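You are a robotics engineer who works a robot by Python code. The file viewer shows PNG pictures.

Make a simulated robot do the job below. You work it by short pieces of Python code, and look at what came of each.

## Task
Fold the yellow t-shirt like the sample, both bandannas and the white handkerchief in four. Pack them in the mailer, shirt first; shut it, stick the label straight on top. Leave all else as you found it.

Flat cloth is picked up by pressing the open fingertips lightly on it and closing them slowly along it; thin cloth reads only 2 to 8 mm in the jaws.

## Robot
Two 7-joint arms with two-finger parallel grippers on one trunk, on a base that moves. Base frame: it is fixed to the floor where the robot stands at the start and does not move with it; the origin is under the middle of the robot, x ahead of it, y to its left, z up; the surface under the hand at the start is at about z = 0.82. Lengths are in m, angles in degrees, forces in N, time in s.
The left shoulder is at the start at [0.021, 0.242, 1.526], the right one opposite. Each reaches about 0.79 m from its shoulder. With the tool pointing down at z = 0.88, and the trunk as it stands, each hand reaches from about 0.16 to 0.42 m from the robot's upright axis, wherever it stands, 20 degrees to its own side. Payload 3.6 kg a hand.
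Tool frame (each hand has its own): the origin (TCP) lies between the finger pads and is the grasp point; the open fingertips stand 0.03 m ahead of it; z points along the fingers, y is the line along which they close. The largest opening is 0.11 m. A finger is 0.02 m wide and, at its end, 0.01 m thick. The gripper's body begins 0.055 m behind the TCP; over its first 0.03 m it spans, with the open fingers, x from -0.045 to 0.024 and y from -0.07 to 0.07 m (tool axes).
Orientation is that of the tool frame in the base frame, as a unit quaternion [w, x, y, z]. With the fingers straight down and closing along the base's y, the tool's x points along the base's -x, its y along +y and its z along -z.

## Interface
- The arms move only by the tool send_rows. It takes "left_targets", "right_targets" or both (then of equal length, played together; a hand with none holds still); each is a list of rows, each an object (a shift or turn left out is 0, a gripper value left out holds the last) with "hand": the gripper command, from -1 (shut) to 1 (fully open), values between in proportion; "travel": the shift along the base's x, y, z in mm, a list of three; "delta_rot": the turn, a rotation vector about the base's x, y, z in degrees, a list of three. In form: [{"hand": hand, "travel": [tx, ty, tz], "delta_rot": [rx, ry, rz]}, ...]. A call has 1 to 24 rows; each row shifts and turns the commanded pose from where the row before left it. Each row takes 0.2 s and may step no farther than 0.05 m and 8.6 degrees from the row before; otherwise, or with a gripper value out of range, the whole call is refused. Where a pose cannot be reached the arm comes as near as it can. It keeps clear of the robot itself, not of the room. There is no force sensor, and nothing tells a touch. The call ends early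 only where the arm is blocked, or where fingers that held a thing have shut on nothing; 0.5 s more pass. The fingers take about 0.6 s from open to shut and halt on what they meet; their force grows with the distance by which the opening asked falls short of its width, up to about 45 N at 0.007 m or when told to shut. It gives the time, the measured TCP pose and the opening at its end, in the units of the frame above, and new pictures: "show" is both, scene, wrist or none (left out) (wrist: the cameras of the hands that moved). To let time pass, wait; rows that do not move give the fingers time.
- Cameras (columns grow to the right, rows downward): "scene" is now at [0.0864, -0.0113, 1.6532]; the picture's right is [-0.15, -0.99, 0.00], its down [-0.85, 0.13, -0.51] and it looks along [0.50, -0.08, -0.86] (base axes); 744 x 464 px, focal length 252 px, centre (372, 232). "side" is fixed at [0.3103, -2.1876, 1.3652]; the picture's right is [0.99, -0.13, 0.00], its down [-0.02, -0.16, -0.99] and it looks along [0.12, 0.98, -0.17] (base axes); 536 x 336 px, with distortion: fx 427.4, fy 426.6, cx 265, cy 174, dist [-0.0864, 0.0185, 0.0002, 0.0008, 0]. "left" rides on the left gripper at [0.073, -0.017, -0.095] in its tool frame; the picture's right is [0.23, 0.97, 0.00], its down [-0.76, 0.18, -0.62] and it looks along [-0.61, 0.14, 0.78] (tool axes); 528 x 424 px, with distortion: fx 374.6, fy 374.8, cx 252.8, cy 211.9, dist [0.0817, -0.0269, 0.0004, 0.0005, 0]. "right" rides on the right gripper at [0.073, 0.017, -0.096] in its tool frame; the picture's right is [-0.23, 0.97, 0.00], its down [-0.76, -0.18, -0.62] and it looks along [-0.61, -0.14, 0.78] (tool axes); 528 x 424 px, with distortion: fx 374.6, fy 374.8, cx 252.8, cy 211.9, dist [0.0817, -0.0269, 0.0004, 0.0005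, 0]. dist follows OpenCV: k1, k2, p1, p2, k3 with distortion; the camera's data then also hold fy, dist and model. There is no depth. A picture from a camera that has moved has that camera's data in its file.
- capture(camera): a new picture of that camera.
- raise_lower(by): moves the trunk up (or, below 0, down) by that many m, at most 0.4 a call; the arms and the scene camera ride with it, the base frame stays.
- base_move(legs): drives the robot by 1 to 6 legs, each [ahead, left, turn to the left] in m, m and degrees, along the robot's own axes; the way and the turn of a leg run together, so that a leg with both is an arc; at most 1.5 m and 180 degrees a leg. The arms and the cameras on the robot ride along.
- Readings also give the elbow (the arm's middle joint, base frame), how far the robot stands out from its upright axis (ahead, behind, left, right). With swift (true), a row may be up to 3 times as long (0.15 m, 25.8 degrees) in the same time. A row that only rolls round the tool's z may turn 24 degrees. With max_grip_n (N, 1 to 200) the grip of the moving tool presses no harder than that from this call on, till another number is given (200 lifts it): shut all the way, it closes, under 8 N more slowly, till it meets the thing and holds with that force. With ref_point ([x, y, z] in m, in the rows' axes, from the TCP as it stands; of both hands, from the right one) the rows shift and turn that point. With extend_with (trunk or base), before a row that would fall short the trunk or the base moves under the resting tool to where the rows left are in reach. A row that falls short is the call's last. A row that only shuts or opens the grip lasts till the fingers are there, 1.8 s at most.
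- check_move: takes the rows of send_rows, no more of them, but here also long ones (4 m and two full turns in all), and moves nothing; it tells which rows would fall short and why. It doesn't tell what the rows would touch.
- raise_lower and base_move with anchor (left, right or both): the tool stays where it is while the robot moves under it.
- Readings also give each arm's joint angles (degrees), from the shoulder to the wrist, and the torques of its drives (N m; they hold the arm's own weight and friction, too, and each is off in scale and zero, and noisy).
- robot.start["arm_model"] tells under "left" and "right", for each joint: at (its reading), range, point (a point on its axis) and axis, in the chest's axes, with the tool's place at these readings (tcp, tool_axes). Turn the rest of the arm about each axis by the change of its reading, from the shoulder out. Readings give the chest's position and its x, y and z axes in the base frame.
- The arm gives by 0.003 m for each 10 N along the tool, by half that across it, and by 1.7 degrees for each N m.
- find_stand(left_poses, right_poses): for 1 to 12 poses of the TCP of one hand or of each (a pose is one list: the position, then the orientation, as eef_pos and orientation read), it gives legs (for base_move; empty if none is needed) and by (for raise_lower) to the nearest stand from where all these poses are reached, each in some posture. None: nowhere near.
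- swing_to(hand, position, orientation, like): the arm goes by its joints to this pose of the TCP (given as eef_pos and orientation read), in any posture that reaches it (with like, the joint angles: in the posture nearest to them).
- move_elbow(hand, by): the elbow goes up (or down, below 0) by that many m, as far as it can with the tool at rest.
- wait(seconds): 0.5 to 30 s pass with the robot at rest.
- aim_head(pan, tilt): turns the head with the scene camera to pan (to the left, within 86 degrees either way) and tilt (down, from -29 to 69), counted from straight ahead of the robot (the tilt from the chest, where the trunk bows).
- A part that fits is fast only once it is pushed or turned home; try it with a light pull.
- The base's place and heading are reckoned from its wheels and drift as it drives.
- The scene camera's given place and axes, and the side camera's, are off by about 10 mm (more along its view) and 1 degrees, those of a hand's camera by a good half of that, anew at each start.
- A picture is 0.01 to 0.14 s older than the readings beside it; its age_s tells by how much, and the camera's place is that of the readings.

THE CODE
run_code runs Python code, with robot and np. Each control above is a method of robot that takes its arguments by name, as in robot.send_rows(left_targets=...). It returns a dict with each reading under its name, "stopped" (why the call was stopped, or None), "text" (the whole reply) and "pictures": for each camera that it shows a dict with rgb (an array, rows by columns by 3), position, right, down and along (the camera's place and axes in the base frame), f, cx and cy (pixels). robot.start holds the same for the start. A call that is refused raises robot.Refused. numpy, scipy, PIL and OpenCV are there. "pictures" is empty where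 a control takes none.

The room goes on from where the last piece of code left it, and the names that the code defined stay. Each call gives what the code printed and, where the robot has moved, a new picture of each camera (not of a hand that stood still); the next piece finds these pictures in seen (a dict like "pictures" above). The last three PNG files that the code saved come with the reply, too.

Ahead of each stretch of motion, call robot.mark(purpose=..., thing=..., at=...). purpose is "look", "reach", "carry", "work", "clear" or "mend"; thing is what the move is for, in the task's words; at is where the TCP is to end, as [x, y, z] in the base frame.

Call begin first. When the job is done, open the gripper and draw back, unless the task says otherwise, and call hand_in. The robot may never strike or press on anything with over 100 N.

Request:
begin()

```text
The code runs in /workdir/runs/start0.
time_s: 0.0
left_eef_pos: [0.2957, 0.4662, 1.1324]
left_orientation: [-0.005, -0.001, 1.0, 0.0]
left_grip_width: 0.1102
left_joint angles: [-4.6, 75.3, -21.8, 105.7, 91.4, -83.0, 46.0]
left_joint torques: [5.18, 12.9, 10.0, 2.6, -0.14, -0.15, -0.1]
left_elbow: [0.041, 0.541, 1.435]
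right_eef_pos: [0.3884, -0.2172, 1.0437]
right_orientation: [0.003, -0.003, 1.0, -0.002]
right_grip_width: 0.1102
right_joint angles: [42.7, 38.6, -76.8, 89.1, 77.8, -85.9, 76.8]
right_joint torques: [12.83, 3.29, 5.49, 3.0, 0.06, -0.04, -0.07]
right_elbow: [0.203, -0.4137, 1.338]
trunk travel left (down, up): [-0.639, 0.124]
robot x, y, heading: [0.0016, -0.0006, -0.0]
stands out: [0.44, 0.27, 0.61, 0.49]
chest position: [0.0017, 0.0002, 1.5257]
chest axes: [[1.0, 0.0, -0.0039], [0.0, 1.0, -0.0001], [0.0039, 0.0001, 1.0]]
head pan, tilt: [-8.8, 59.3]
at 0 s; pictures: scene, right, left, side
```

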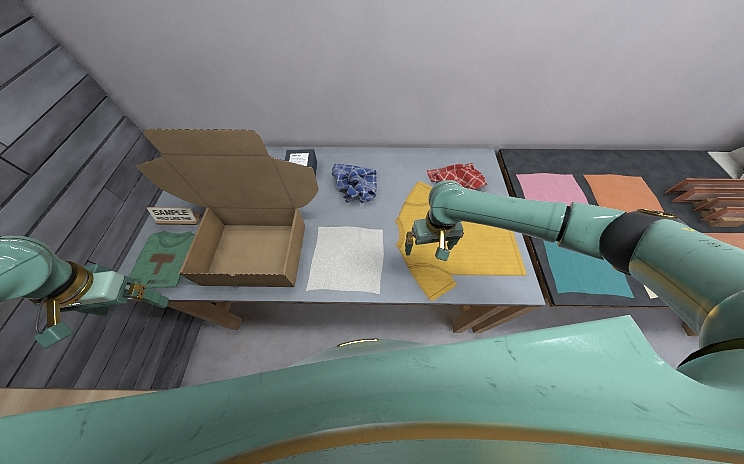

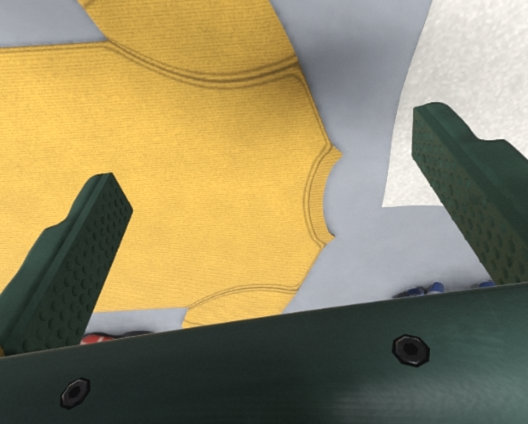

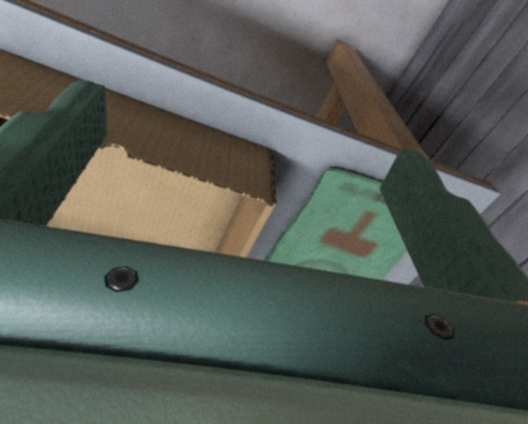

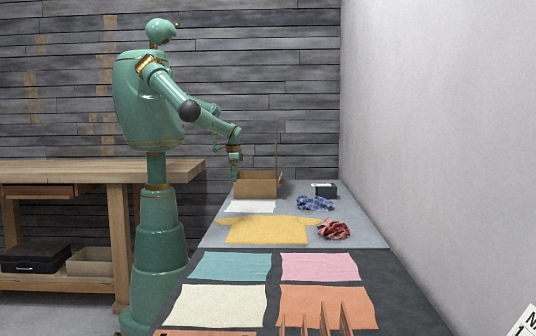

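```python
import cv2, json
from PIL import Image
s=robot.start
print(s.keys())
for k,v in s['pictures'].items():
    print(k,{a:(b if a!='rgb' else b.shape) for a,b in v.items()})
print(s['arm_model'])
print(s['text'])
def up(img,box,k,name):
    x0,y0,x1,y1=box
    im=cv2.resize(img[y0:y1,x0:x1],None,fx=k,fy=k,interpolation=cv2.INTER_CUBIC)
    Image.fromarray(im).save(name)
sc=s['pictures']['scene']['rgb']
up(sc,(120,110,350,320),5,'a.png')
up(sc,(290,130,570,320),4,'b.png')
up(s['pictures']['side']['rgb'],(180,100,420,290),5,'c.png')
```

```text
dict_keys(['stopped', 'text', 'time_s', 'left_eef_pos', 'left_orientation', 'left_grip_width', 'left_joint angles', 'left_joint torques', 'left_elbow', 'right_eef_pos', 'right_orientation', 'right_grip_width', 'right_joint angles', 'right_joint torques', 'right_elbow', 'trunk travel left (down, up)', 'robot x, y, heading', 'stands out', 'chest position', 'chest axes', 'head pan, tilt', 'pictures', 'arm_model'])
scene {'position': array([ 0.0864, -0.0113,  1.6532]), 'right': array([-1.526e-01, -9.883e-01,  1.000e-04]), 'down': array([-0.8498,  0.1312, -0.5105]), 'along': array([ 0.5045, -0.078 , -0.8599]), 'f': 252.3, 'cx': 372.0, 'cy': 232.0, 'age_s': 0.032, 'rgb': (464, 744, 3)}
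right {'position': array([ 0.3159, -0.2001,  1.1392]), 'right': array([ 0.221 ,  0.9753, -0.003 ]), 'down': array([ 0.7595, -0.1702,  0.6279]), 'along': array([ 0.6118, -0.1409, -0.7783]), 'f': 374.6, 'cx': 252.8, 'cy': 211.9, 'fy': 374.8, 'dist': array([ 0.0817, -0.0269,  0.0004,  0.0005,  0.    ]), 'model': 'radial', 'age_s': 0.04, 'rgb': (424, 528, 3)}
left {'position': array([0.2242, 0.4494, 1.2282]), 'right': array([-0.2305,  0.9731,  0.0018]), 'down': array([0.7676, 0.1806, 0.615 ]), 'along': array([ 0.5981,  0.1431, -0.7886]), 'f': 374.6, 'cx': 252.8, 'cy': 211.9, 'fy': 374.8, 'dist': array([ 0.0817, -0.0269,  0.0004,  0.0005,  0.    ]), 'model': 'radial', 'age_s': 0.036, 'rgb': (424, 528, 3)}
side {'position': array([ 0.3103, -2.1876,  1.3652]), 'right': array([ 0.9919, -0.1267,  0.    ]), 'down': array([-0.021 , -0.1646, -0.9861]), 'along': array([ 0.125 ,  0.9782, -0.1659]), 'f': 427.4, 'cx': 265.0, 'cy': 174.0, 'fy': 426.6, 'dist': array([-0.0864,  0.0185,  0.0002,  0.0008,  0.    ]), 'model': 'radial', 'age_s': 0.082, 'rgb': (336, 536, 3)}
{'left': {'at': [-4.58, 75.32, -21.81, 105.67, 91.38, -82.97, 45.95], 'range': [[-66.0, 170.0], [-23.0, 147.0], [-147.0, 147.0], [2.0, 144.0], [-164.0, 164.0], [-164.0, 164.0], [-172.0, 172.0]], 'point': [[0.0196, 0.1735, 0.0003], [0.0196, 0.2415, 0.0003], [0.0177, 0.3321, -0.0234], [0.0394, 0.5406, -0.0911], [0.126, 0.5346, -0.1337], [0.2962, 0.4657, -0.2018], [0.2958, 0.4658, -0.2568]], 'axis': [[0.0, -1.0, -0.0001], [0.9968, 0.0, -0.0796], [0.0202, -0.9674, 0.2525], [-0.4419, -0.2352, -0.8657], [-0.869, 0.3519, 0.3479], [-0.6183, -0.6034, 0.5036], [0.0065, -0.001, 1.0]], 'slides': [False, False, False, False, False, False, False], 'tcp': [0.295, 0.4659, -0.3918], 'tool_axes': [[-1.0, -0.0015, 0.0065], [-0.0015, 1.0, 0.001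], [-0.0065, 0.001, -1.0]]}, 'right': {'at': [42.72, 38.6, -76.8, 89.07, 77.8, -85.92, 76.78], 'range': [[-66.0, 170.0], [-23.0, 147.0], [-147.0, 147.0], [2.0, 144.0], [-164.0, 164.0], [-164.0, 164.0], [-172.0, 172.0]], 'point': [[0.0196, -0.1738, 0.0002], [0.0196, -0.2419, 0.0002], [0.0692, -0.3003, -0.0535], [0.202, -0.4143, -0.1874], [0.2714, -0.3637, -0.2316], [0.3866, -0.2167, -0.2904], [0.3871, -0.2168, -0.3454]], 'axis': [[0.0, -1.0, -0.0001], [-0.7344, 0.0001, -0.6787], [0.5304, -0.6238, -0.574], [0.6183, -0.1785, 0.7654], [0.5885, 0.7507, -0.3003], [0.8483, -0.1956, -0.492], [0.009, -0.0027, -1.0]], 'slides': [False, False, False, False, False, False, False], 'tcp': [0.3884, -0.2172, -0.4804], 'tool_axes': [[-1.0, -0.0045, -0.009], [-0.0045, 1.0, -0.0028], [0.009, -0.0027, -1.0]]}}
time_s: 0.0
left_eef_pos: [0.2957, 0.4662, 1.1324]
left_orientation: [-0.005, -0.001, 1.0, 0.0]
left_grip_width: 0.1102
left_joint angles: [-4.6, 75.3, -21.8, 105.7, 91.4, -83.0, 46.0]
left_joint torques: [5.18, 12.9, 10.0, 2.6, -0.14, -0.15, -0.1]
left_elbow: [0.041, 0.541, 1.435]
right_eef_pos: [0.3884, -0.2172, 1.0437]
right_orientation: [0.003, -0.003, 1.0, -0.002]
right_grip_width: 0.1102
right_joint angles: [42.7, 38.6, -76.8, 89.1, 77.8, -85.9, 76.8]
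right_joint torques: [12.83, 3.29, 5.49, 3.0, 0.06, -0.04, -0.07]
right_elbow: [0.203, -0.4137, 1.338]
trunk travel left (down, up): [-0.639, 0.124]
robot x, y, heading: [0.0016, -0.0006, -0.0]
stands out: [0.44, 0.27, 0.61, 0.49]
chest position: [0.0017, 0.0002, 1.5257]
chest axes: [[1.0, 0.0, -0.0039], [0.0, 1.0, -0.0001], [0.0039, 0.0001, 1.0]]
head pan, tilt: [-8.8, 59.3]
at 0 s; pictures: a.png, b.png, c.png
```

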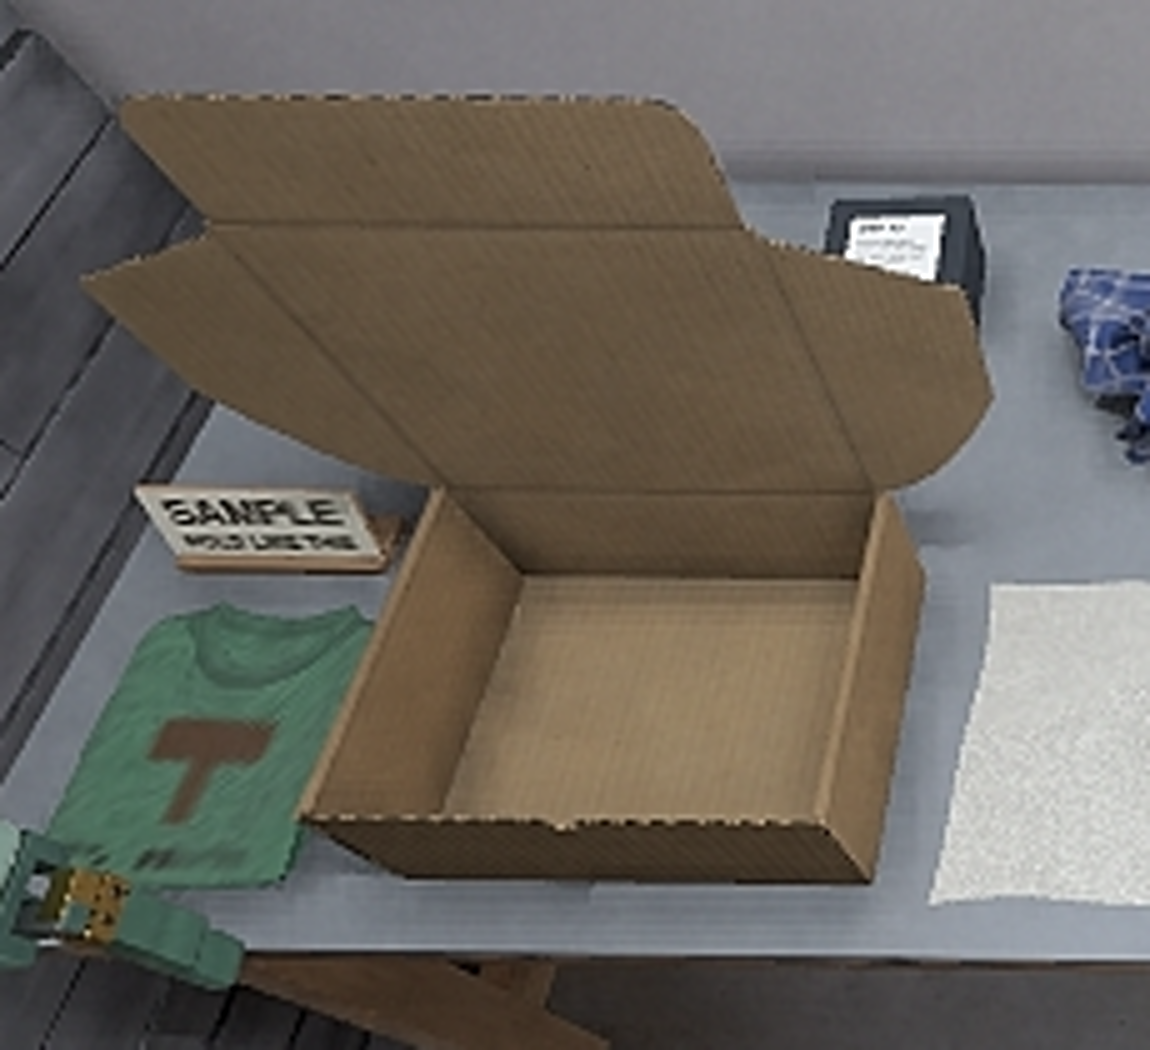

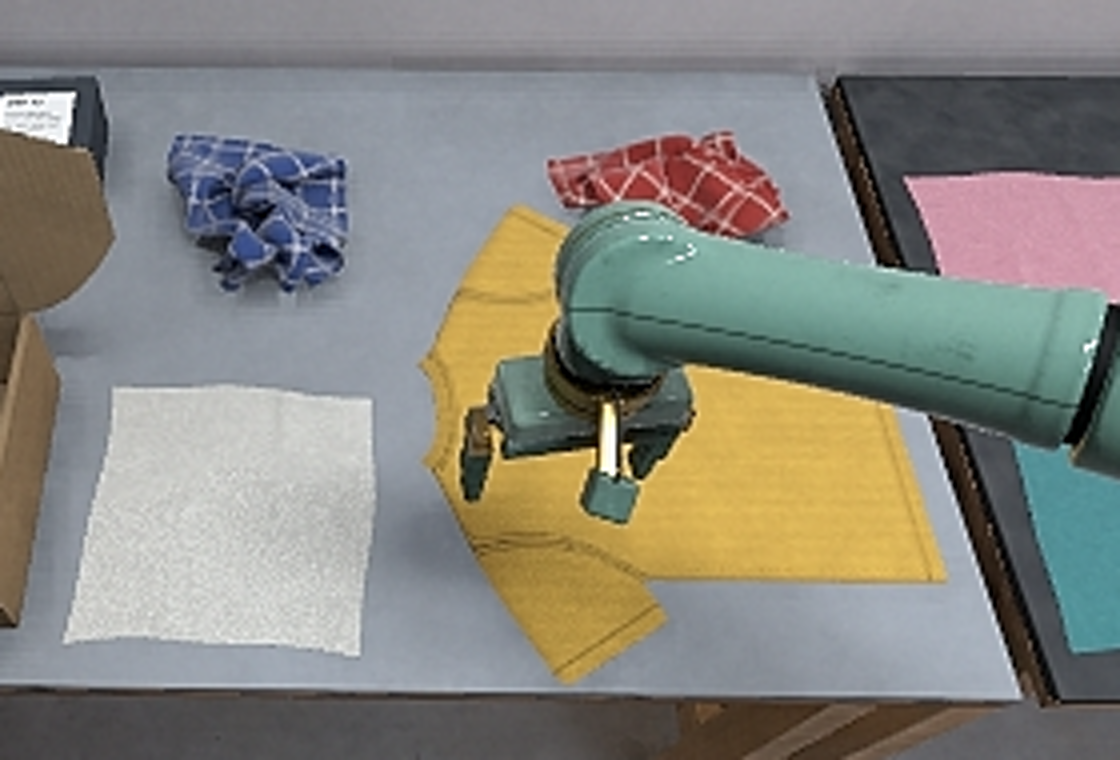

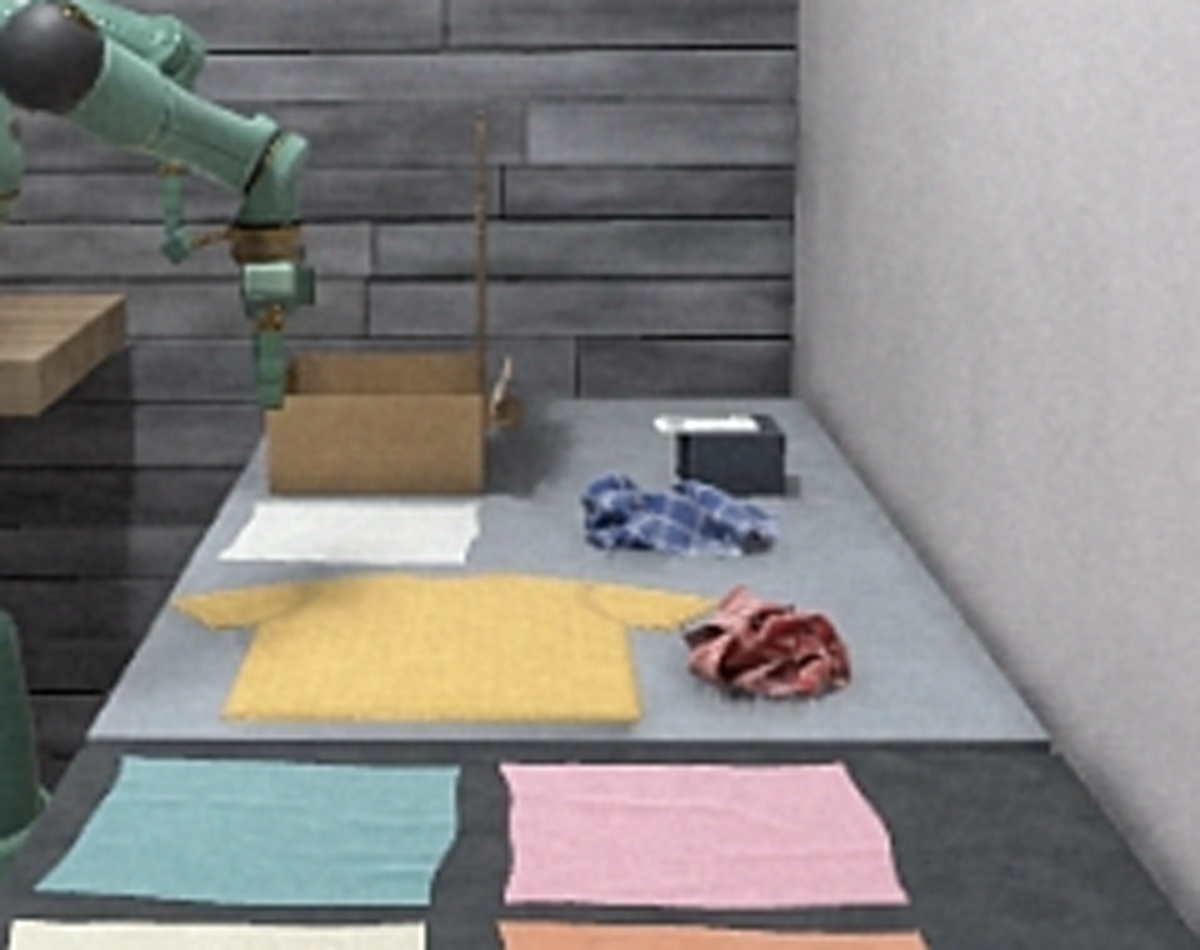

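```python
from scipy.spatial.transform import Rotation as Rot
import time
ZT=0.82
def camR(c): return np.array([c['right'],c['down'],c['along']])
def K_(c): return np.array([[c['f'],0,c['cx']],[0,c.get('fy',c['f']),c['cy']],[0,0,1.]])
def D_(c): return np.array(c.get('dist',np.zeros(5)),float)
def proj(c,P):
    P=np.atleast_2d(np.array(P,float))
    q=(P-c['position'])@camR(c).T
    z=q[:,2:3]
    x=q[:,:2]/z
    k1,k2,p1,p2,k3=D_(c)
    r2=(x**2).sum(1,keepdims=True)
    r2c=np.minimum(r2,1.5)
    f=1+k1*r2c+k2*r2c**2
    xd=x*f
    xd[:,0]+=2*p1*x[:,0]*x[:,1]+p2*(r2[:,0]+2*x[:,0]**2)
    xd[:,1]+=p1*(r2[:,0]+2*x[:,1]**2)+2*p2*x[:,0]*x[:,1]
    uv=xd*np.array([c['f'],c.get('fy',c['f'])])+np.array([c['cx'],c['cy']])
    uv[z[:,0]<=0.01]=-1e4
    return uv
def ray(c,uv):
    uv=np.array(uv,float).reshape(-1,1,2)
    x=cv2.undistortPoints(uv,K_(c),D_(c)).reshape(-1,2)
    d=np.c_[x,np.ones(len(x))]@camR(c)
    return d/np.linalg.norm(d,axis=1,keepdims=True)
def onz(c,uv,z=None):
    if z is None: z=ZT
    d=ray(c,uv); t=(z-c['position'][2])/d[:,2]
    return c['position']+d*t[:,None]
def tri(obs):
    A=np.zeros((3,3));b=np.zeros(3)
    for c,uv in obs:
        d=ray(c,uv)[0];M=np.eye(3)-np.outer(d,d);A+=M;b+=M@c['position']
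    p=np.linalg.solve(A,b)
    return p,[np.round(proj(c,p)[0]-np.array(uv),1) for c,uv in obs]
def ortho(c,xr,yr,z=None,res=0.001,name=None,grid=0.05,pts=None):
    if z is None: z=ZT
    xs=np.arange(xr[1],xr[0],-res); ys=np.arange(yr[1],yr[0],-res)
    X,Y=np.meshgrid(xs,ys,indexing='ij')
    uv=proj(c,np.c_[X.ravel(),Y.ravel(),np.full(X.size,z)]).astype(np.float32)
    im=cv2.remap(c['rgb'],uv[:,0].reshape(X.shape),uv[:,1].reshape(X.shape),cv2.INTER_CUBIC)
    raw=im.copy()
    if grid:
        ov=im.copy()
        for x in np.arange(np.ceil(xr[0]/grid)*grid,xr[1],grid):
            r=int(round((xr[1]-x)/res)); cv2.line(ov,(0,r),(im.shape[1],r),(0,255,255),1)
        for y in np.arange(np.ceil(yr[0]/grid)*grid,yr[1],grid):
            q=int(round((yr[1]-y)/res)); cv2.line(ov,(q,0),(q,im.shape[0]),(0,255,255),1)
        im=cv2.addWeighted(ov,0.3,im,0.7,0)
        for x in np.arange(np.ceil(xr[0]/grid)*grid,xr[1],grid):
            r=int(round((xr[1]-x)/res)); cv2.putText(im,'%.2f'%x,(2,r-2),0,0.4,(255,0,0),1)
        for y in np.arange(np.ceil(yr[0]/grid)*grid,yr[1],grid):
            q=int(round((yr[1]-y)/res)); cv2.putText(im,'%.2f'%y,(q+2,12),0,0.4,(255,0,0),1)
    if pts is not None:
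        for p in pts:
            cv2.circle(im,(int(round((yr[1]-p[1])/res)),int(round((xr[1]-p[0])/res))),4,(255,0,255),1)
    if name: Image.fromarray(im).save(name)
    return raw
P0=s['pictures']
_=ortho(P0['scene'],(0.15,1.1),(-0.8,0.95),res=0.00125,name='a.png',grid=0.1)
_=ortho(P0['right'],(0.2,0.9),(-0.7,0.1),res=0.001,name='b.png',grid=0.05)
_=ortho(P0['left'],(0.2,0.8),(0.2,1.0),res=0.001,name='c.png',grid=0.05)
```

```text
at 0 s; pictures: a.png, b.png, c.png
```

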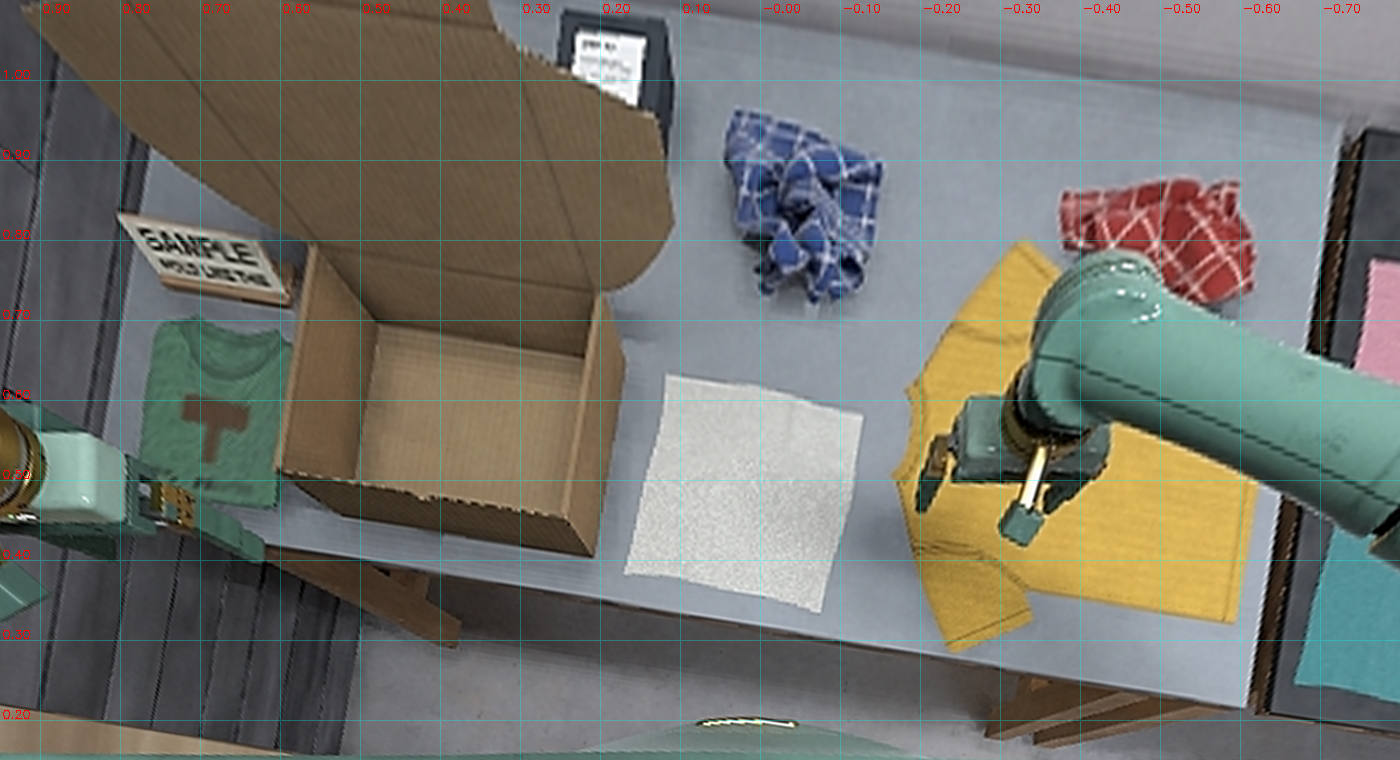

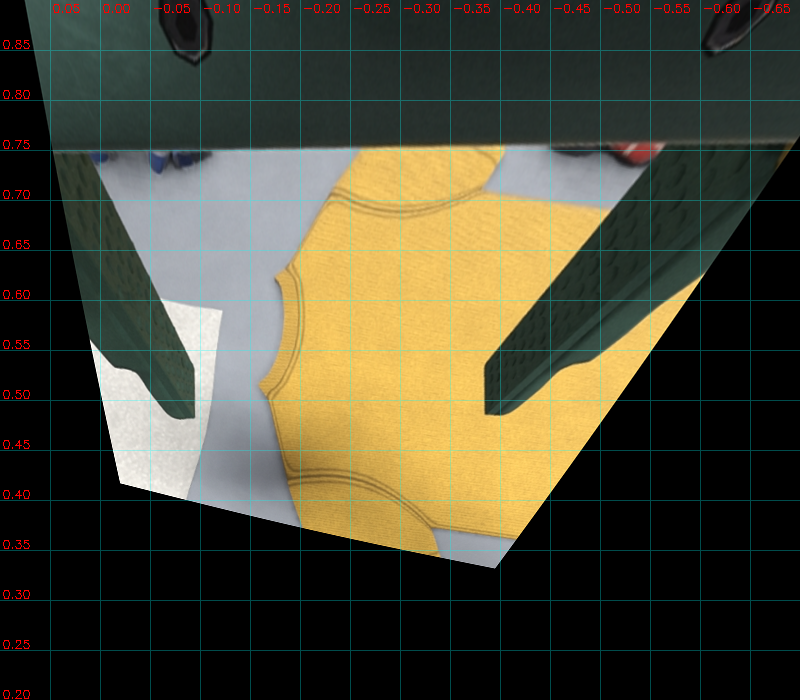

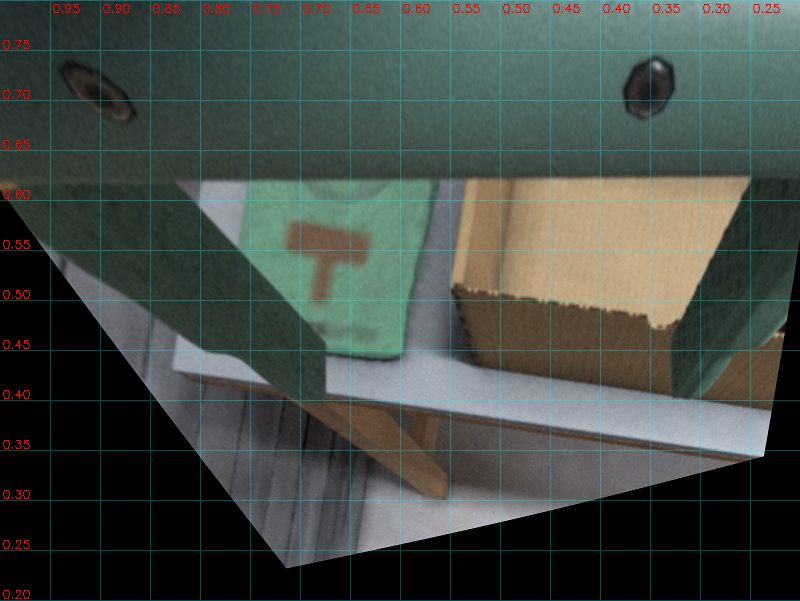

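```python
TH=np.radians(-8.8)
Ux=np.array([np.cos(TH),np.sin(TH),0]);Vx=np.array([-np.sin(TH),np.cos(TH),0]);Zx=np.array([0,0,1.])
RT=np.c_[Ux,Vx,Zx]
def W(p): return np.array(p,float)@RT.T      # table->base
def T(p): return np.array(p,float)@RT        # base->table
def tcam(c):
    d=dict(c)
    for k in('position','right','down','along'): d[k]=T(c[k])
    return d
S0={k:tcam(v) for k,v in P0.items()}
_=ortho(S0['scene'],(0.2,1.15),(-0.7,0.95),res=0.00125,name='a.png',grid=0.1)
_=ortho(S0['scene'],(0.3,0.7),(0.55,0.95),z=0.835,res=0.0005,name='b.png',grid=0.05)
_=ortho(S0['left'],(0.25,0.65),(0.55,0.95),z=0.835,res=0.0005,name='c.png',grid=0.05)
def quat(R):
    q=Rot.from_matrix(R).as_quat(); return [q[3],q[0],q[1],q[2]]
def Rq(q): return Rot.from_quat([q[1],q[2],q[3],q[0]]).as_matrix()
RD=np.diag([-1.,1,-1])
for u in (0.45,0.6,0.7,0.8,0.9):
    pl=list(W([u,-0.15,0.85]))+quat(RT@RD); pr=list(W([u,-0.5,0.85]))+quat(RT@RD)
    r=robot.find_stand(left_poses=[pl],right_poses=[pr]); print(u,r['text'][:400])
```

```text
0.45 legs: [[0.075, -0.075, 0.0]]
by: -0.4
0.6 legs: [[0.15, -0.15, 0.0]]
by: -0.4
0.7 legs: [[0.15, -0.15, 0.0], [0.0, 0.0, -15.0]]
by: -0.4
0.8 legs: [[0.225, -0.15, 0.0], [0.0, 0.0, -15.0]]
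by: -0.3
0.9 legs: None
by: None
at 0 s; pictures: scene, side, a.png, b.png, c.png
```

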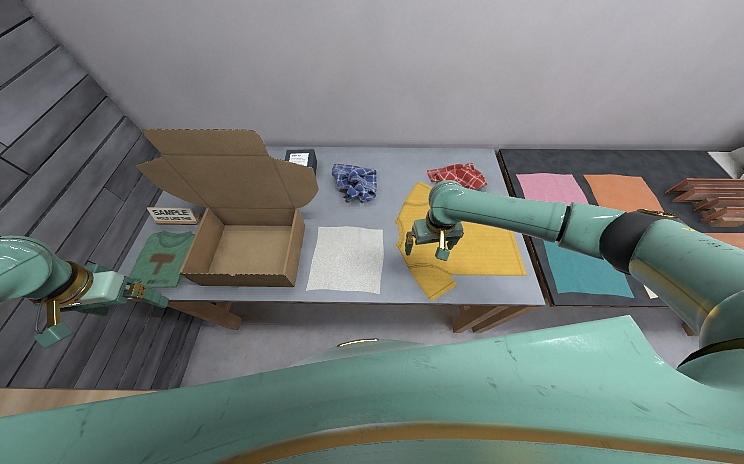

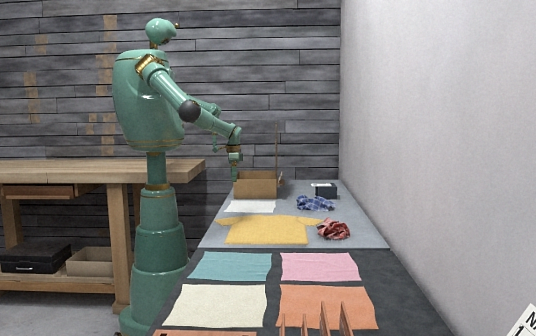

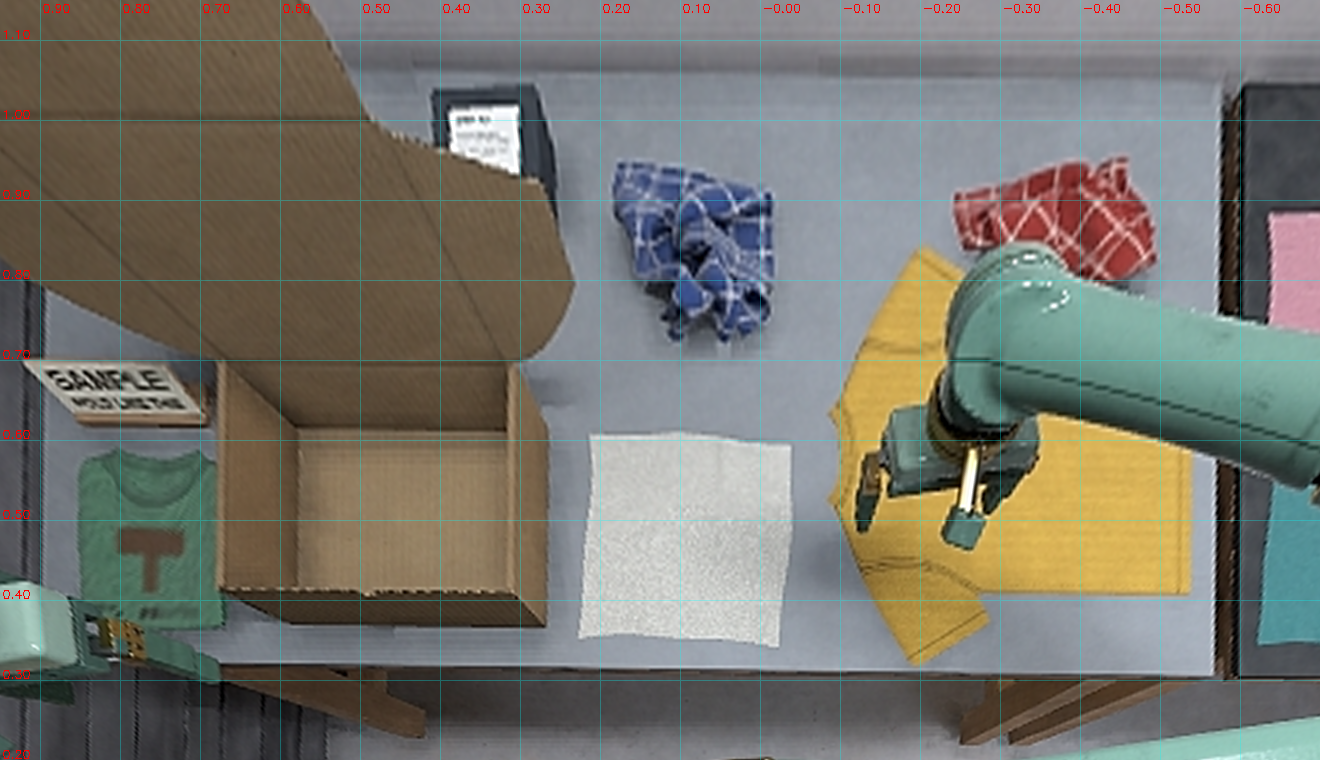

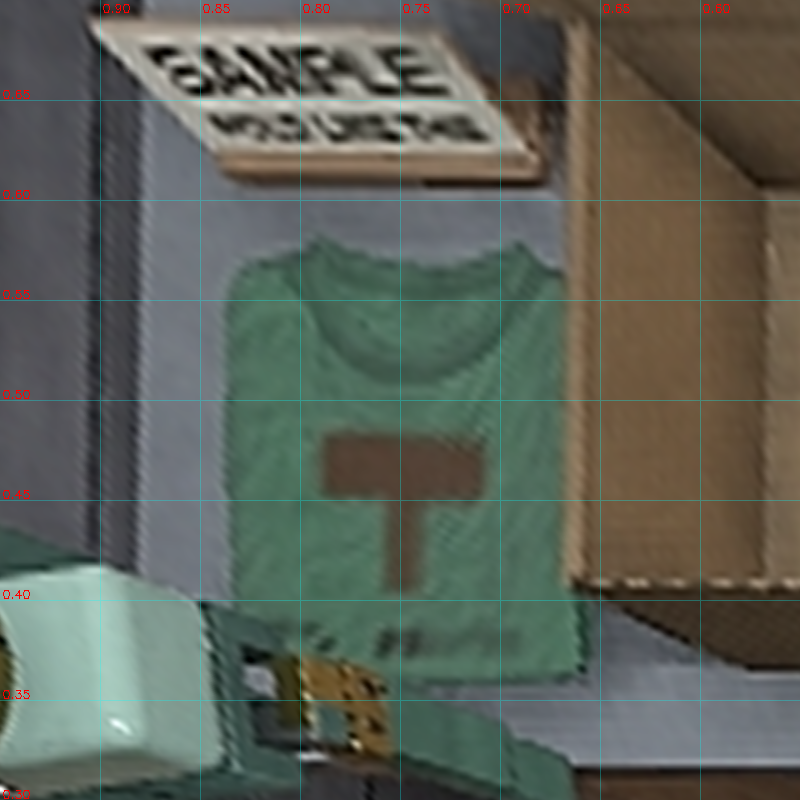

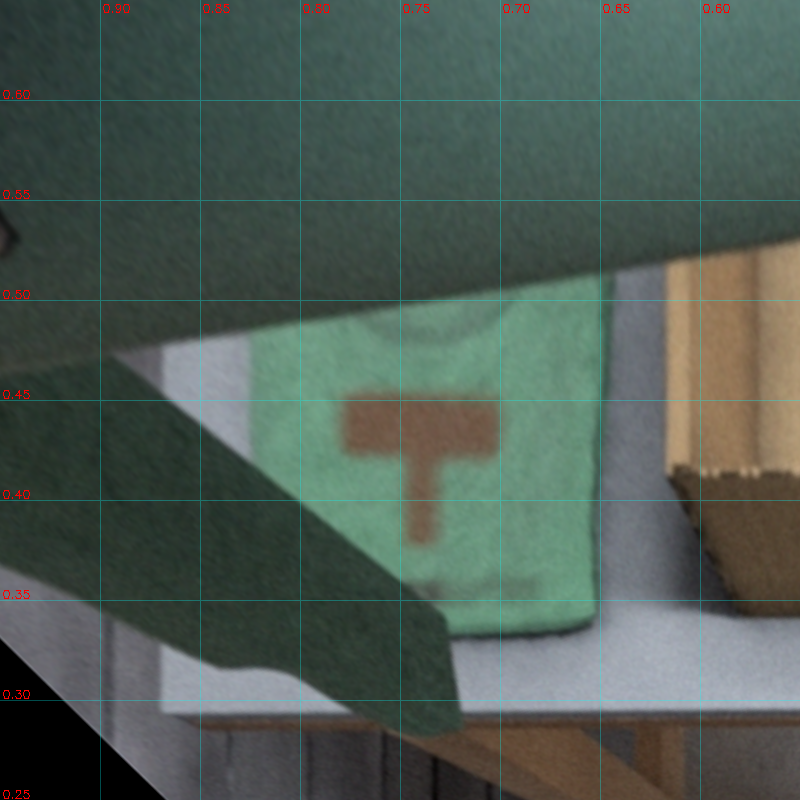

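```python
from scipy.optimize import least_squares
AM=s['arm_model']
def fk(side,q,full=False):
    m=AM[side]; R=np.eye(3); t=np.zeros(3); pts=[]; axs=[]
    for i in range(7):
        a=np.array(m['axis'][i]); a=a/np.linalg.norm(a); p=np.array(m['point'][i])
        pts.append(R@p+t); axs.append(R@a)
        Ri=Rot.from_rotvec(a*np.radians(q[i]-m['at'][i])).as_matrix()
        t=t+R@(p-Ri@p); R=R@Ri
    P=R@np.array(m['tcp'])+t; Rt=R@np.array(m['tool_axes']).T
    return (P,Rt,np.array(pts),np.array(axs)) if full else (P,Rt)
def ik(side,P,R,q0,w=0.0005):
    rg=np.array(AM[side]['range']); q0=np.clip(q0,rg[:,0]+1.1,rg[:,1]-1.1)
    def f(q):
        p,r=fk(side,q)
        return np.r_[(p-P)*10,Rot.from_matrix(r@R.T).as_rotvec(),w*np.radians(q-q0)]
    o=least_squares(f,q0,bounds=(rg[:,0]+1,rg[:,1]-1),max_nfev=80)
    e=f(o.x); return o.x,np.linalg.norm(e[:3])*100,np.degrees(np.linalg.norm(e[3:6]))
def Rx(a): return Rot.from_euler('x',a,degrees=True).as_matrix()
def Ry(a): return Rot.from_euler('y',a,degrees=True).as_matrix()
def Rz(a): return Rot.from_euler('z',a,degrees=True).as_matrix()
def ori(yaw=0,tilt=0,side=0): return Rz(yaw)@Ry(-tilt)@Rx(side)@RD
np.set_printoptions(precision=4,suppress=True,linewidth=160)
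for sd in('left','right'):
    print(sd,fk(sd,np.zeros(7),True))
for zs in (1.28,1.226,1.18):
  for (x,y,yaw,tl) in [(0.25,-0.15,0,0),(0.32,-0.2,90,0),(0.32,-0.2,-90,0),(0.5,-0.2,90,0),(0.5,-0.2,-90,0),(0.645,-0.2,0,20),(0.645,-0.2,0,30),(0.72,-0.15,0,50)]:
    R=ori(yaw,tl); P=np.array([x,y,0.82-zs])-0.03*R[:,2]
    q,e,er=ik('right',P,R,np.array(AM['right']['at']))
    print(zs,x,y,yaw,tl,np.round(q),round(e,1),round(er,1),np.round(fk('right',q,True)[2][3]+[0,0,zs],2))
print(onz(S0['scene'],[(240,325),(228,328),(455,330),(465,333),(476,333)],0.0))
```

```text
left (array([ 0.0197,  0.2415, -0.7898]), array([[-1.    , -0.0001,  0.0002],
       [-0.0001,  1.    ,  0.0002],
       [-0.0002,  0.0002, -1.    ]]), array([[ 0.0196,  0.1735,  0.0003],
       [ 0.0196,  0.2415,  0.0003],
       [ 0.0196,  0.2415, -0.0934],
       [ 0.0488,  0.2415, -0.3117],
       [ 0.0196,  0.2415, -0.4039],
       [ 0.0197,  0.2415, -0.5997],
       [ 0.0196,  0.2415, -0.6548]]), array([[ 0.    , -1.    , -0.0001],
       [ 1.    , -0.    ,  0.0002],
       [-0.0002, -0.0001,  1.    ],
       [-0.0001, -1.    , -0.0001],
       [-0.0002, -0.0002,  1.    ],
       [-0.0002, -0.866 ,  0.5   ],
       [-0.0002, -0.0002,  1.    ]]))
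right (array([ 0.0202, -0.2419, -0.7897]), array([[-1.0001,  0.0002,  0.0005],
       [ 0.0002,  1.    ,  0.    ],
       [-0.0005, -0.    , -1.    ]]), array([[ 0.0196, -0.1738,  0.0002],
       [ 0.0196, -0.2419,  0.0002],
       [ 0.0196, -0.2419, -0.0934],
       [ 0.049 , -0.2419, -0.3118],
       [ 0.0199, -0.2419, -0.4039],
       [ 0.0199, -0.2419, -0.5997],
       [ 0.02  , -0.2419, -0.6547]]), array([[ 0.    , -1.    , -0.0001],
       [-1.    ,  0.    , -0.0004],
       [ 0.0004,  0.0001, -1.    ],
       [ 0.    , -1.    , -0.0001],
       [ 0.0004,  0.    , -1.    ],
       [ 0.0001, -0.8659, -0.5002],
       [ 0.0005,  0.    , -1.    ]]))
1.28 0.25 -0.15 0 0 [  38.   42.  -84.  121.   75. -103.  112.] 0.0 0.0 [ 0.18 -0.43  1.08]
1.28 0.32 -0.2 90 0 [ 46.  46. -83. 111.  80. -93.   5.] 0.0 0.0 [ 0.19 -0.45  1.12]
1.28 0.32 -0.2 -90 0 [   5.   20.  -25.  111.   71. -135.  171.] 0.0 0.0 [ 0.07 -0.34  0.99]
1.28 0.5 -0.2 90 0 [ 55.  25. -73.  64.  88. -92. -25.] 0.0 0.0 [ 0.26 -0.35  1.12]
1.28 0.5 -0.2 -90 0 [ 54.  25. -71.  64.  87. -94. 155.] 0.0 0.0 [ 0.26 -0.35  1.11]
1.28 0.645 -0.2 0 20 [ 64.   1. -77.  11.  82. -53.  27.] 1.6 1.2 [ 0.3  -0.22  1.15]
1.28 0.645 -0.2 0 30 [ 58.  15. -78.  40.  62. -51.  51.] 0.0 0.0 [ 0.29 -0.29  1.12]
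1.28 0.72 -0.15 0 50 [ 56.  -3. -66.  11.  17. -16.  57.] 22.2 3.3 [ 0.28 -0.2   1.12]
1.226 0.25 -0.15 0 0 [  44.   43.  -83.  129.   85. -111.  120.] 0.0 0.0 [ 0.2  -0.43  1.05]
1.226 0.32 -0.2 90 0 [  51.   49.  -81.  119.   89. -101.   11.] 0.0 0.0 [ 0.2  -0.46  1.09]
1.226 0.32 -0.2 -90 0 [   2.  -22.    7.  119.   43. -157.  140.] 0.0 0.0 [ 0.06 -0.13  0.94]
1.226 0.5 -0.2 90 0 [  58.   29.  -70.   73.   94. -102.  -17.] 0.0 0.0 [ 0.27 -0.37  1.08]
1.226 0.5 -0.2 -90 0 [ 60.  29. -74.  73.  96. -99. 162.] 0.0 0.0 [ 0.27 -0.37  1.09]
1.226 0.645 -0.2 0 20 [ 64.  13. -72.  38.  76. -70.  46.] 0.0 0.0 [ 0.3  -0.29  1.1 ]
1.226 0.645 -0.2 0 30 [ 61.  21. -75.  54.  63. -62.  58.] 0.0 0.0 [ 0.29 -0.33  1.09]
1.226 0.72 -0.15 0 50 [ 62.   0. -80.  19.  37. -28.  59.] 0.0 0.0 [ 0.3  -0.22  1.08]
1.18 0.25 -0.15 0 0 [  49.   43.  -80.  135.   96. -119.  127.] 0.0 0.0 [ 0.21 -0.44  1.02]
1.18 0.32 -0.2 90 0 [  55.   50.  -78.  124.   98. -108.   16.] 0.0 0.0 [ 0.2  -0.46  1.06]
1.18 0.32 -0.2 -90 0 [ 110.   34. -146.  119.  107.  -48.  171.] 3.2 8.2 [ 0.28 -0.4   1.25]
1.18 0.5 -0.2 90 0 [  59.   30.  -65.   78.   99. -112.  -11.] 0.0 0.0 [ 0.27 -0.37  1.04]
1.18 0.5 -0.2 -90 0 [  67.   32.  -80.   78.  103. -102.  167.] 0.0 0.0 [ 0.28 -0.38  1.08]
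1.18 0.645 -0.2 0 20 [ 68.  18. -73.  48.  79. -77.  53.] 0.0 0.0 [ 0.31 -0.31  1.07]
1.18 0.645 -0.2 0 30 [ 63.  24. -72.  62.  65. -71.  61.] 0.0 0.0 [ 0.29 -0.34  1.05]
1.18 0.72 -0.15 0 50 [ 62.  10. -74.  41.  36. -43.  66.] 0.0 0.0 [ 0.3  -0.27  1.04]
[[ 0.3921  0.8272  0.    ]
 [ 0.3742  0.8971  0.    ]
 [ 0.3631 -0.512   0.    ]
 [ 0.3456 -0.5706  0.    ]
 [ 0.3457 -0.6384  0.    ]]
at 0 s; pictures: none, as the robot has not moved
```

```python
LOG=[]
ST={'last':s}
def upd(r):
    ST['last']=r
    if r.get('stopped'): print('STOPPED:',r['stopped'])
    return r
def meas(sd,r=None):
    r=r or ST['last']
    return T(r[sd+'_eef_pos']),RT.T@Rq(r[sd+'_orientation'])
def basepose(r=None):
    r=r or ST['last']; x,y,h=r['robot x, y, heading']
    p=T([x,y,0]); return p[0],p[1],h-np.degrees(TH)
def leg_to(u,v,h=0):
    bu,bv,bh=basepose(); dh=h-bh
    d=Rz(-(bh+dh/2))@np.array([u-bu,v-bv,0])
    k=1 if abs(dh)<1e-3 else np.radians(dh/2)/np.sin(np.radians(dh/2))
    return [float(d[0]*k),float(d[1]*k),float(dh)]
def mark(purpose,thing,at): robot.mark(purpose=purpose,thing=thing,at=[float(x) for x in W(at)])
print(ik('left',np.array([0.296,0.466,-0.084]),RD,np.array(AM['left']['at'])))
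print(ik('right',np.array([0.388,-0.217,-0.172]),RD,np.array(AM['right']['at'])))
mark('reach','yellow t-shirt',[0.42,-0.52,0.85])
lg=leg_to(0.085,-0.31); print(lg)
r=upd(robot.base_move(legs=[lg])); print(basepose())
PA=tcam(r['pictures']['scene'])
r=upd(robot.raise_lower(by=-0.31,anchor='both')); print(r['text'])
```

```text
(array([  22.1459,  104.348 ,  -11.7934,  115.1836,  145.0189, -115.3155,   59.8493]), np.float64(0.0012218457173971825), np.float64(0.00032552879126135256))
(array([  78.6978,   49.4034,  -72.73  ,  115.585 ,  131.4667, -125.9175,  109.2109]), np.float64(0.0006339484209953057), np.float64(0.00013489133162302583))
[0.059383620284513786, -0.31544194549721927, -8.8]
(np.float64(0.08212687223847967), np.float64(-0.3082645241611892), np.float64(0.10000000000000142))
time_s: 7.8
left_eef_pos: [0.3963, 0.0972, 1.1333]
left_orientation: [-0.004, 0.073, 0.997, 0.0]
left_grip_width: 0.1102
left_joint angles: [26.0, 133.0, -27.6, 122.2, 148.0, -81.2, 31.0]
left_joint torques: [2.48, 10.39, 8.28, -3.98, -0.22, -0.04, -0.14]
left_elbow: [0.128, 0.1509, 1.415]
right_eef_pos: [0.3843, -0.5927, 1.0446]
right_orientation: [0.004, 0.073, 0.997, -0.002]
right_grip_width: 0.1102
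right_joint angles: [86.8, 53.7, -74.1, 126.2, 132.4, -124.0, 114.4]
right_joint torques: [11.83, 0.77, 6.83, -0.22, 0.0, -0.02, -0.13]
right_elbow: [0.227, -0.831, 1.1862]
trunk travel left (down, up): [-0.329, 0.434]
robot x, y, heading: [0.034, -0.3169, -8.7]
stands out: [0.44, 0.3, 0.55, 0.54]
chest position: [0.0772, -0.326, 1.2173]
chest axes: [[0.981, -0.1506, -0.1221], [0.1517, 0.9884, -0.0001], [0.1207, -0.0184, 0.9925]]
head pan, tilt: [-8.8, 59.3]
at 8 s; pictures: scene, right, left, side
```

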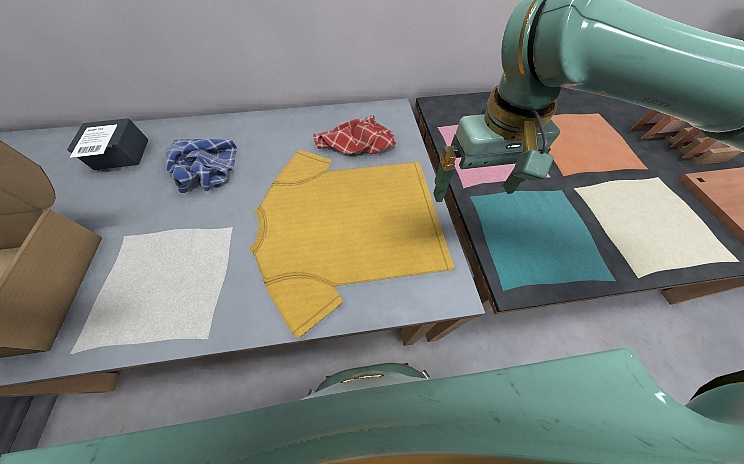

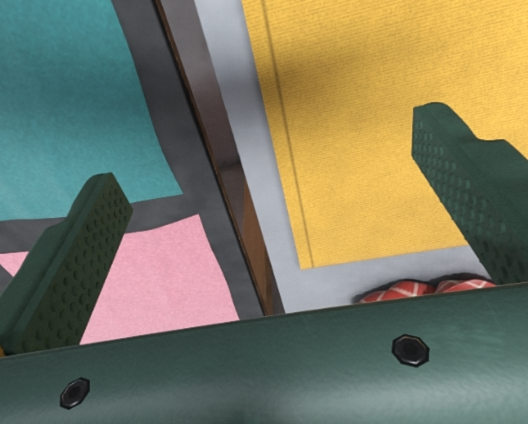

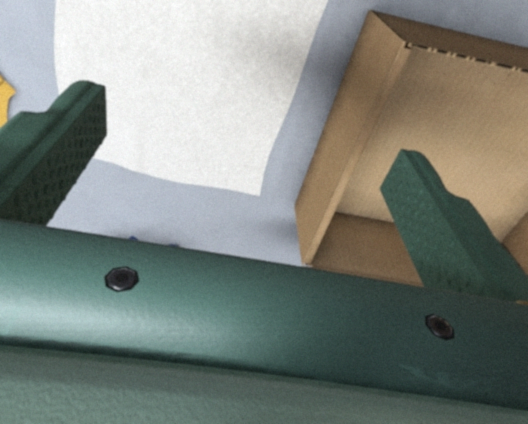

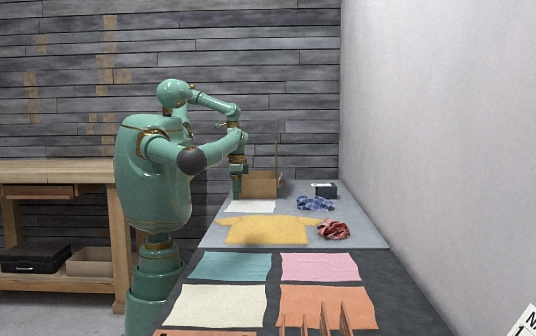

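```python
def SEEN(): return {k:tcam(v) for k,v in seen.items()}
S1=SEEN()
_=ortho(S1['scene'],(0.25,1.05),(-0.65,0.45),res=0.001,name='a.png',grid=0.05)
_=ortho(S1['right'],(0.35,0.85),(-0.75,-0.25),res=0.0007,name='b.png',grid=0.05)
_=ortho(S1['left'],(0.3,0.8),(-0.15,0.55),res=0.0007,name='c.png',grid=0.05)
print(meas('left'),meas('right'))
```

```text
(array([0.3768, 0.1567, 1.1333]), array([[-0.9999, -0.0074, -0.008 ],
       [-0.0074,  1.    , -0.0006],
       [ 0.008 , -0.0006, -1.    ]])) (array([ 0.4705, -0.5269,  1.0446]), array([[-0.9999, -0.0074,  0.0083],
       [-0.0074,  1.    , -0.0033],
       [-0.0083, -0.0034, -1.    ]]))
at 8 s; pictures: a.png, b.png, c.png
```

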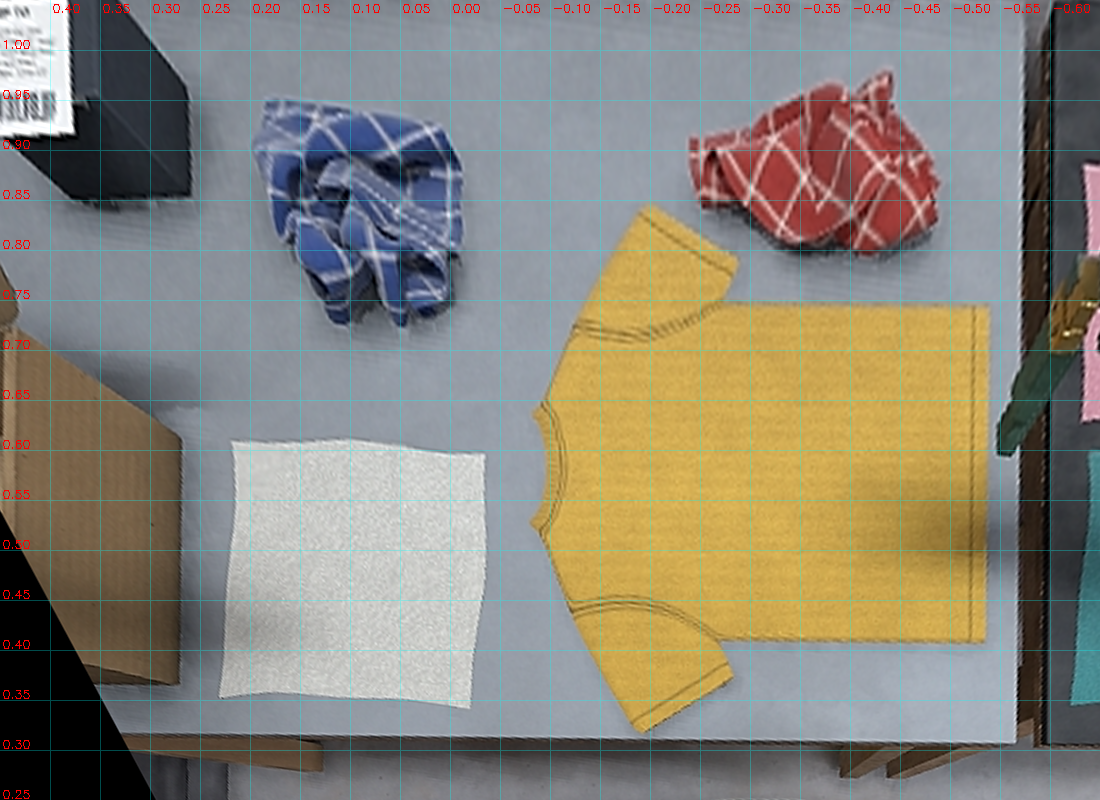

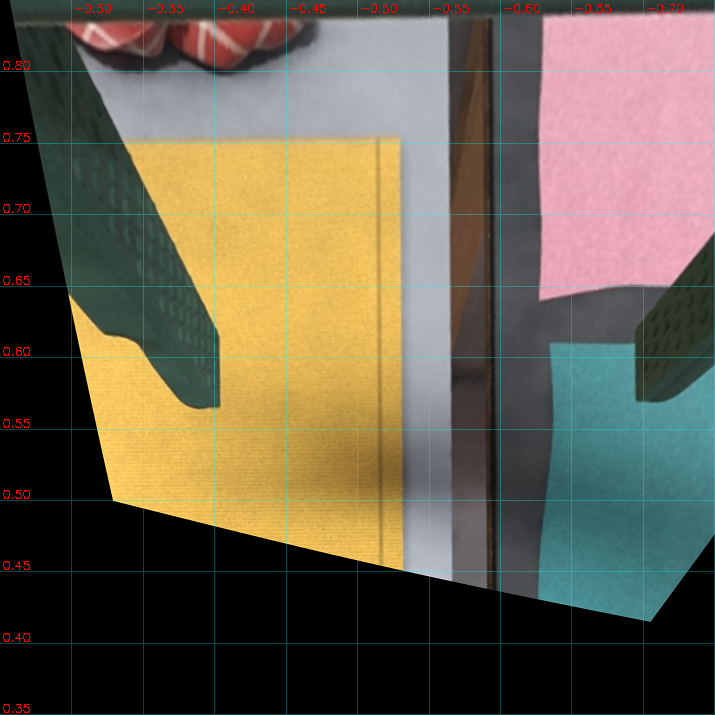

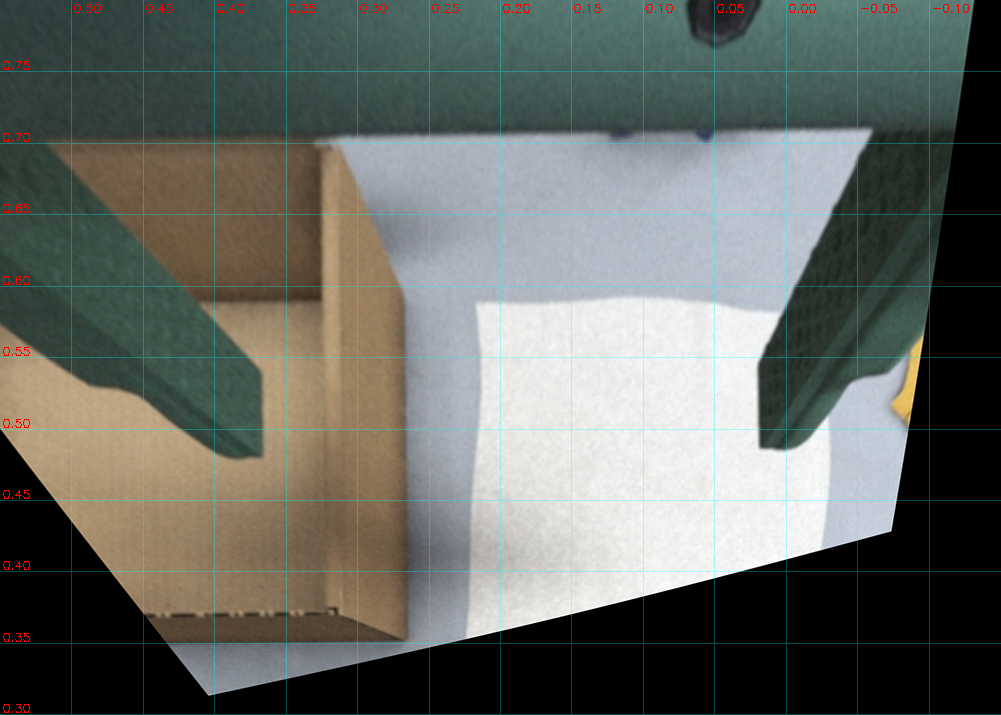

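```python
def tool_pts(w): return np.array([[sx*0.01,sy*w/2,0.03] for sy in(-1,1) for sx in(-1,1)])
ims=[]
for sd in('right','left'):
    p,R=meas(sd); c=S1[sd]
    uv=proj(c,p+tool_pts(0.1102)@R.T); print(sd,uv, R.T@(c['position']-p), camR(c)@R)
    row=[]
    for k in(0,2):
        m=uv[k:k+2].mean(0).round().astype(int); x0,y0=m[0]-50,m[1]-50
        im=cv2.resize(c['rgb'][y0:y0+100,x0:x0+100],None,fx=6,fy=6,interpolation=cv2.INTER_CUBIC)
        im=np.clip(255*(im/255.)**0.6,0,255).astype(np.uint8)
        for q in uv[k:k+2]: cv2.circle(im,(int((q[0]-x0+.5)*6),int((q[1]-y0+.5)*6)),4,(255,0,0),1)
        cv2.putText(im,'%d,%d'%(x0,y0),(5,20),0,0.6,(255,0,0),1)
        row.append(im)
    ims.append(np.hstack(row))
Image.fromarray(np.vstack(ims)).save('a.png')
```

```text
right [[129.8624 204.0262]
 [107.431  163.8768]
 [400.8666 151.5076]
 [402.1145 101.205 ]] [ 0.0721  0.017  -0.096 ] [[-0.2259  0.9741  0.0008]
 [-0.7616 -0.1762 -0.6237]
 [-0.6074 -0.1415  0.7817]]
left [[102.7573 152.3687]
 [101.4503 102.0456]
 [374.6032 205.7005]
 [397.1583 165.5921]] [ 0.0725 -0.0164 -0.0952] [[ 0.2281  0.9736  0.0015]
 [-0.7607  0.1792 -0.6239]
 [-0.6077  0.1414  0.7815]]
at 8 s; pictures: a.png
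```

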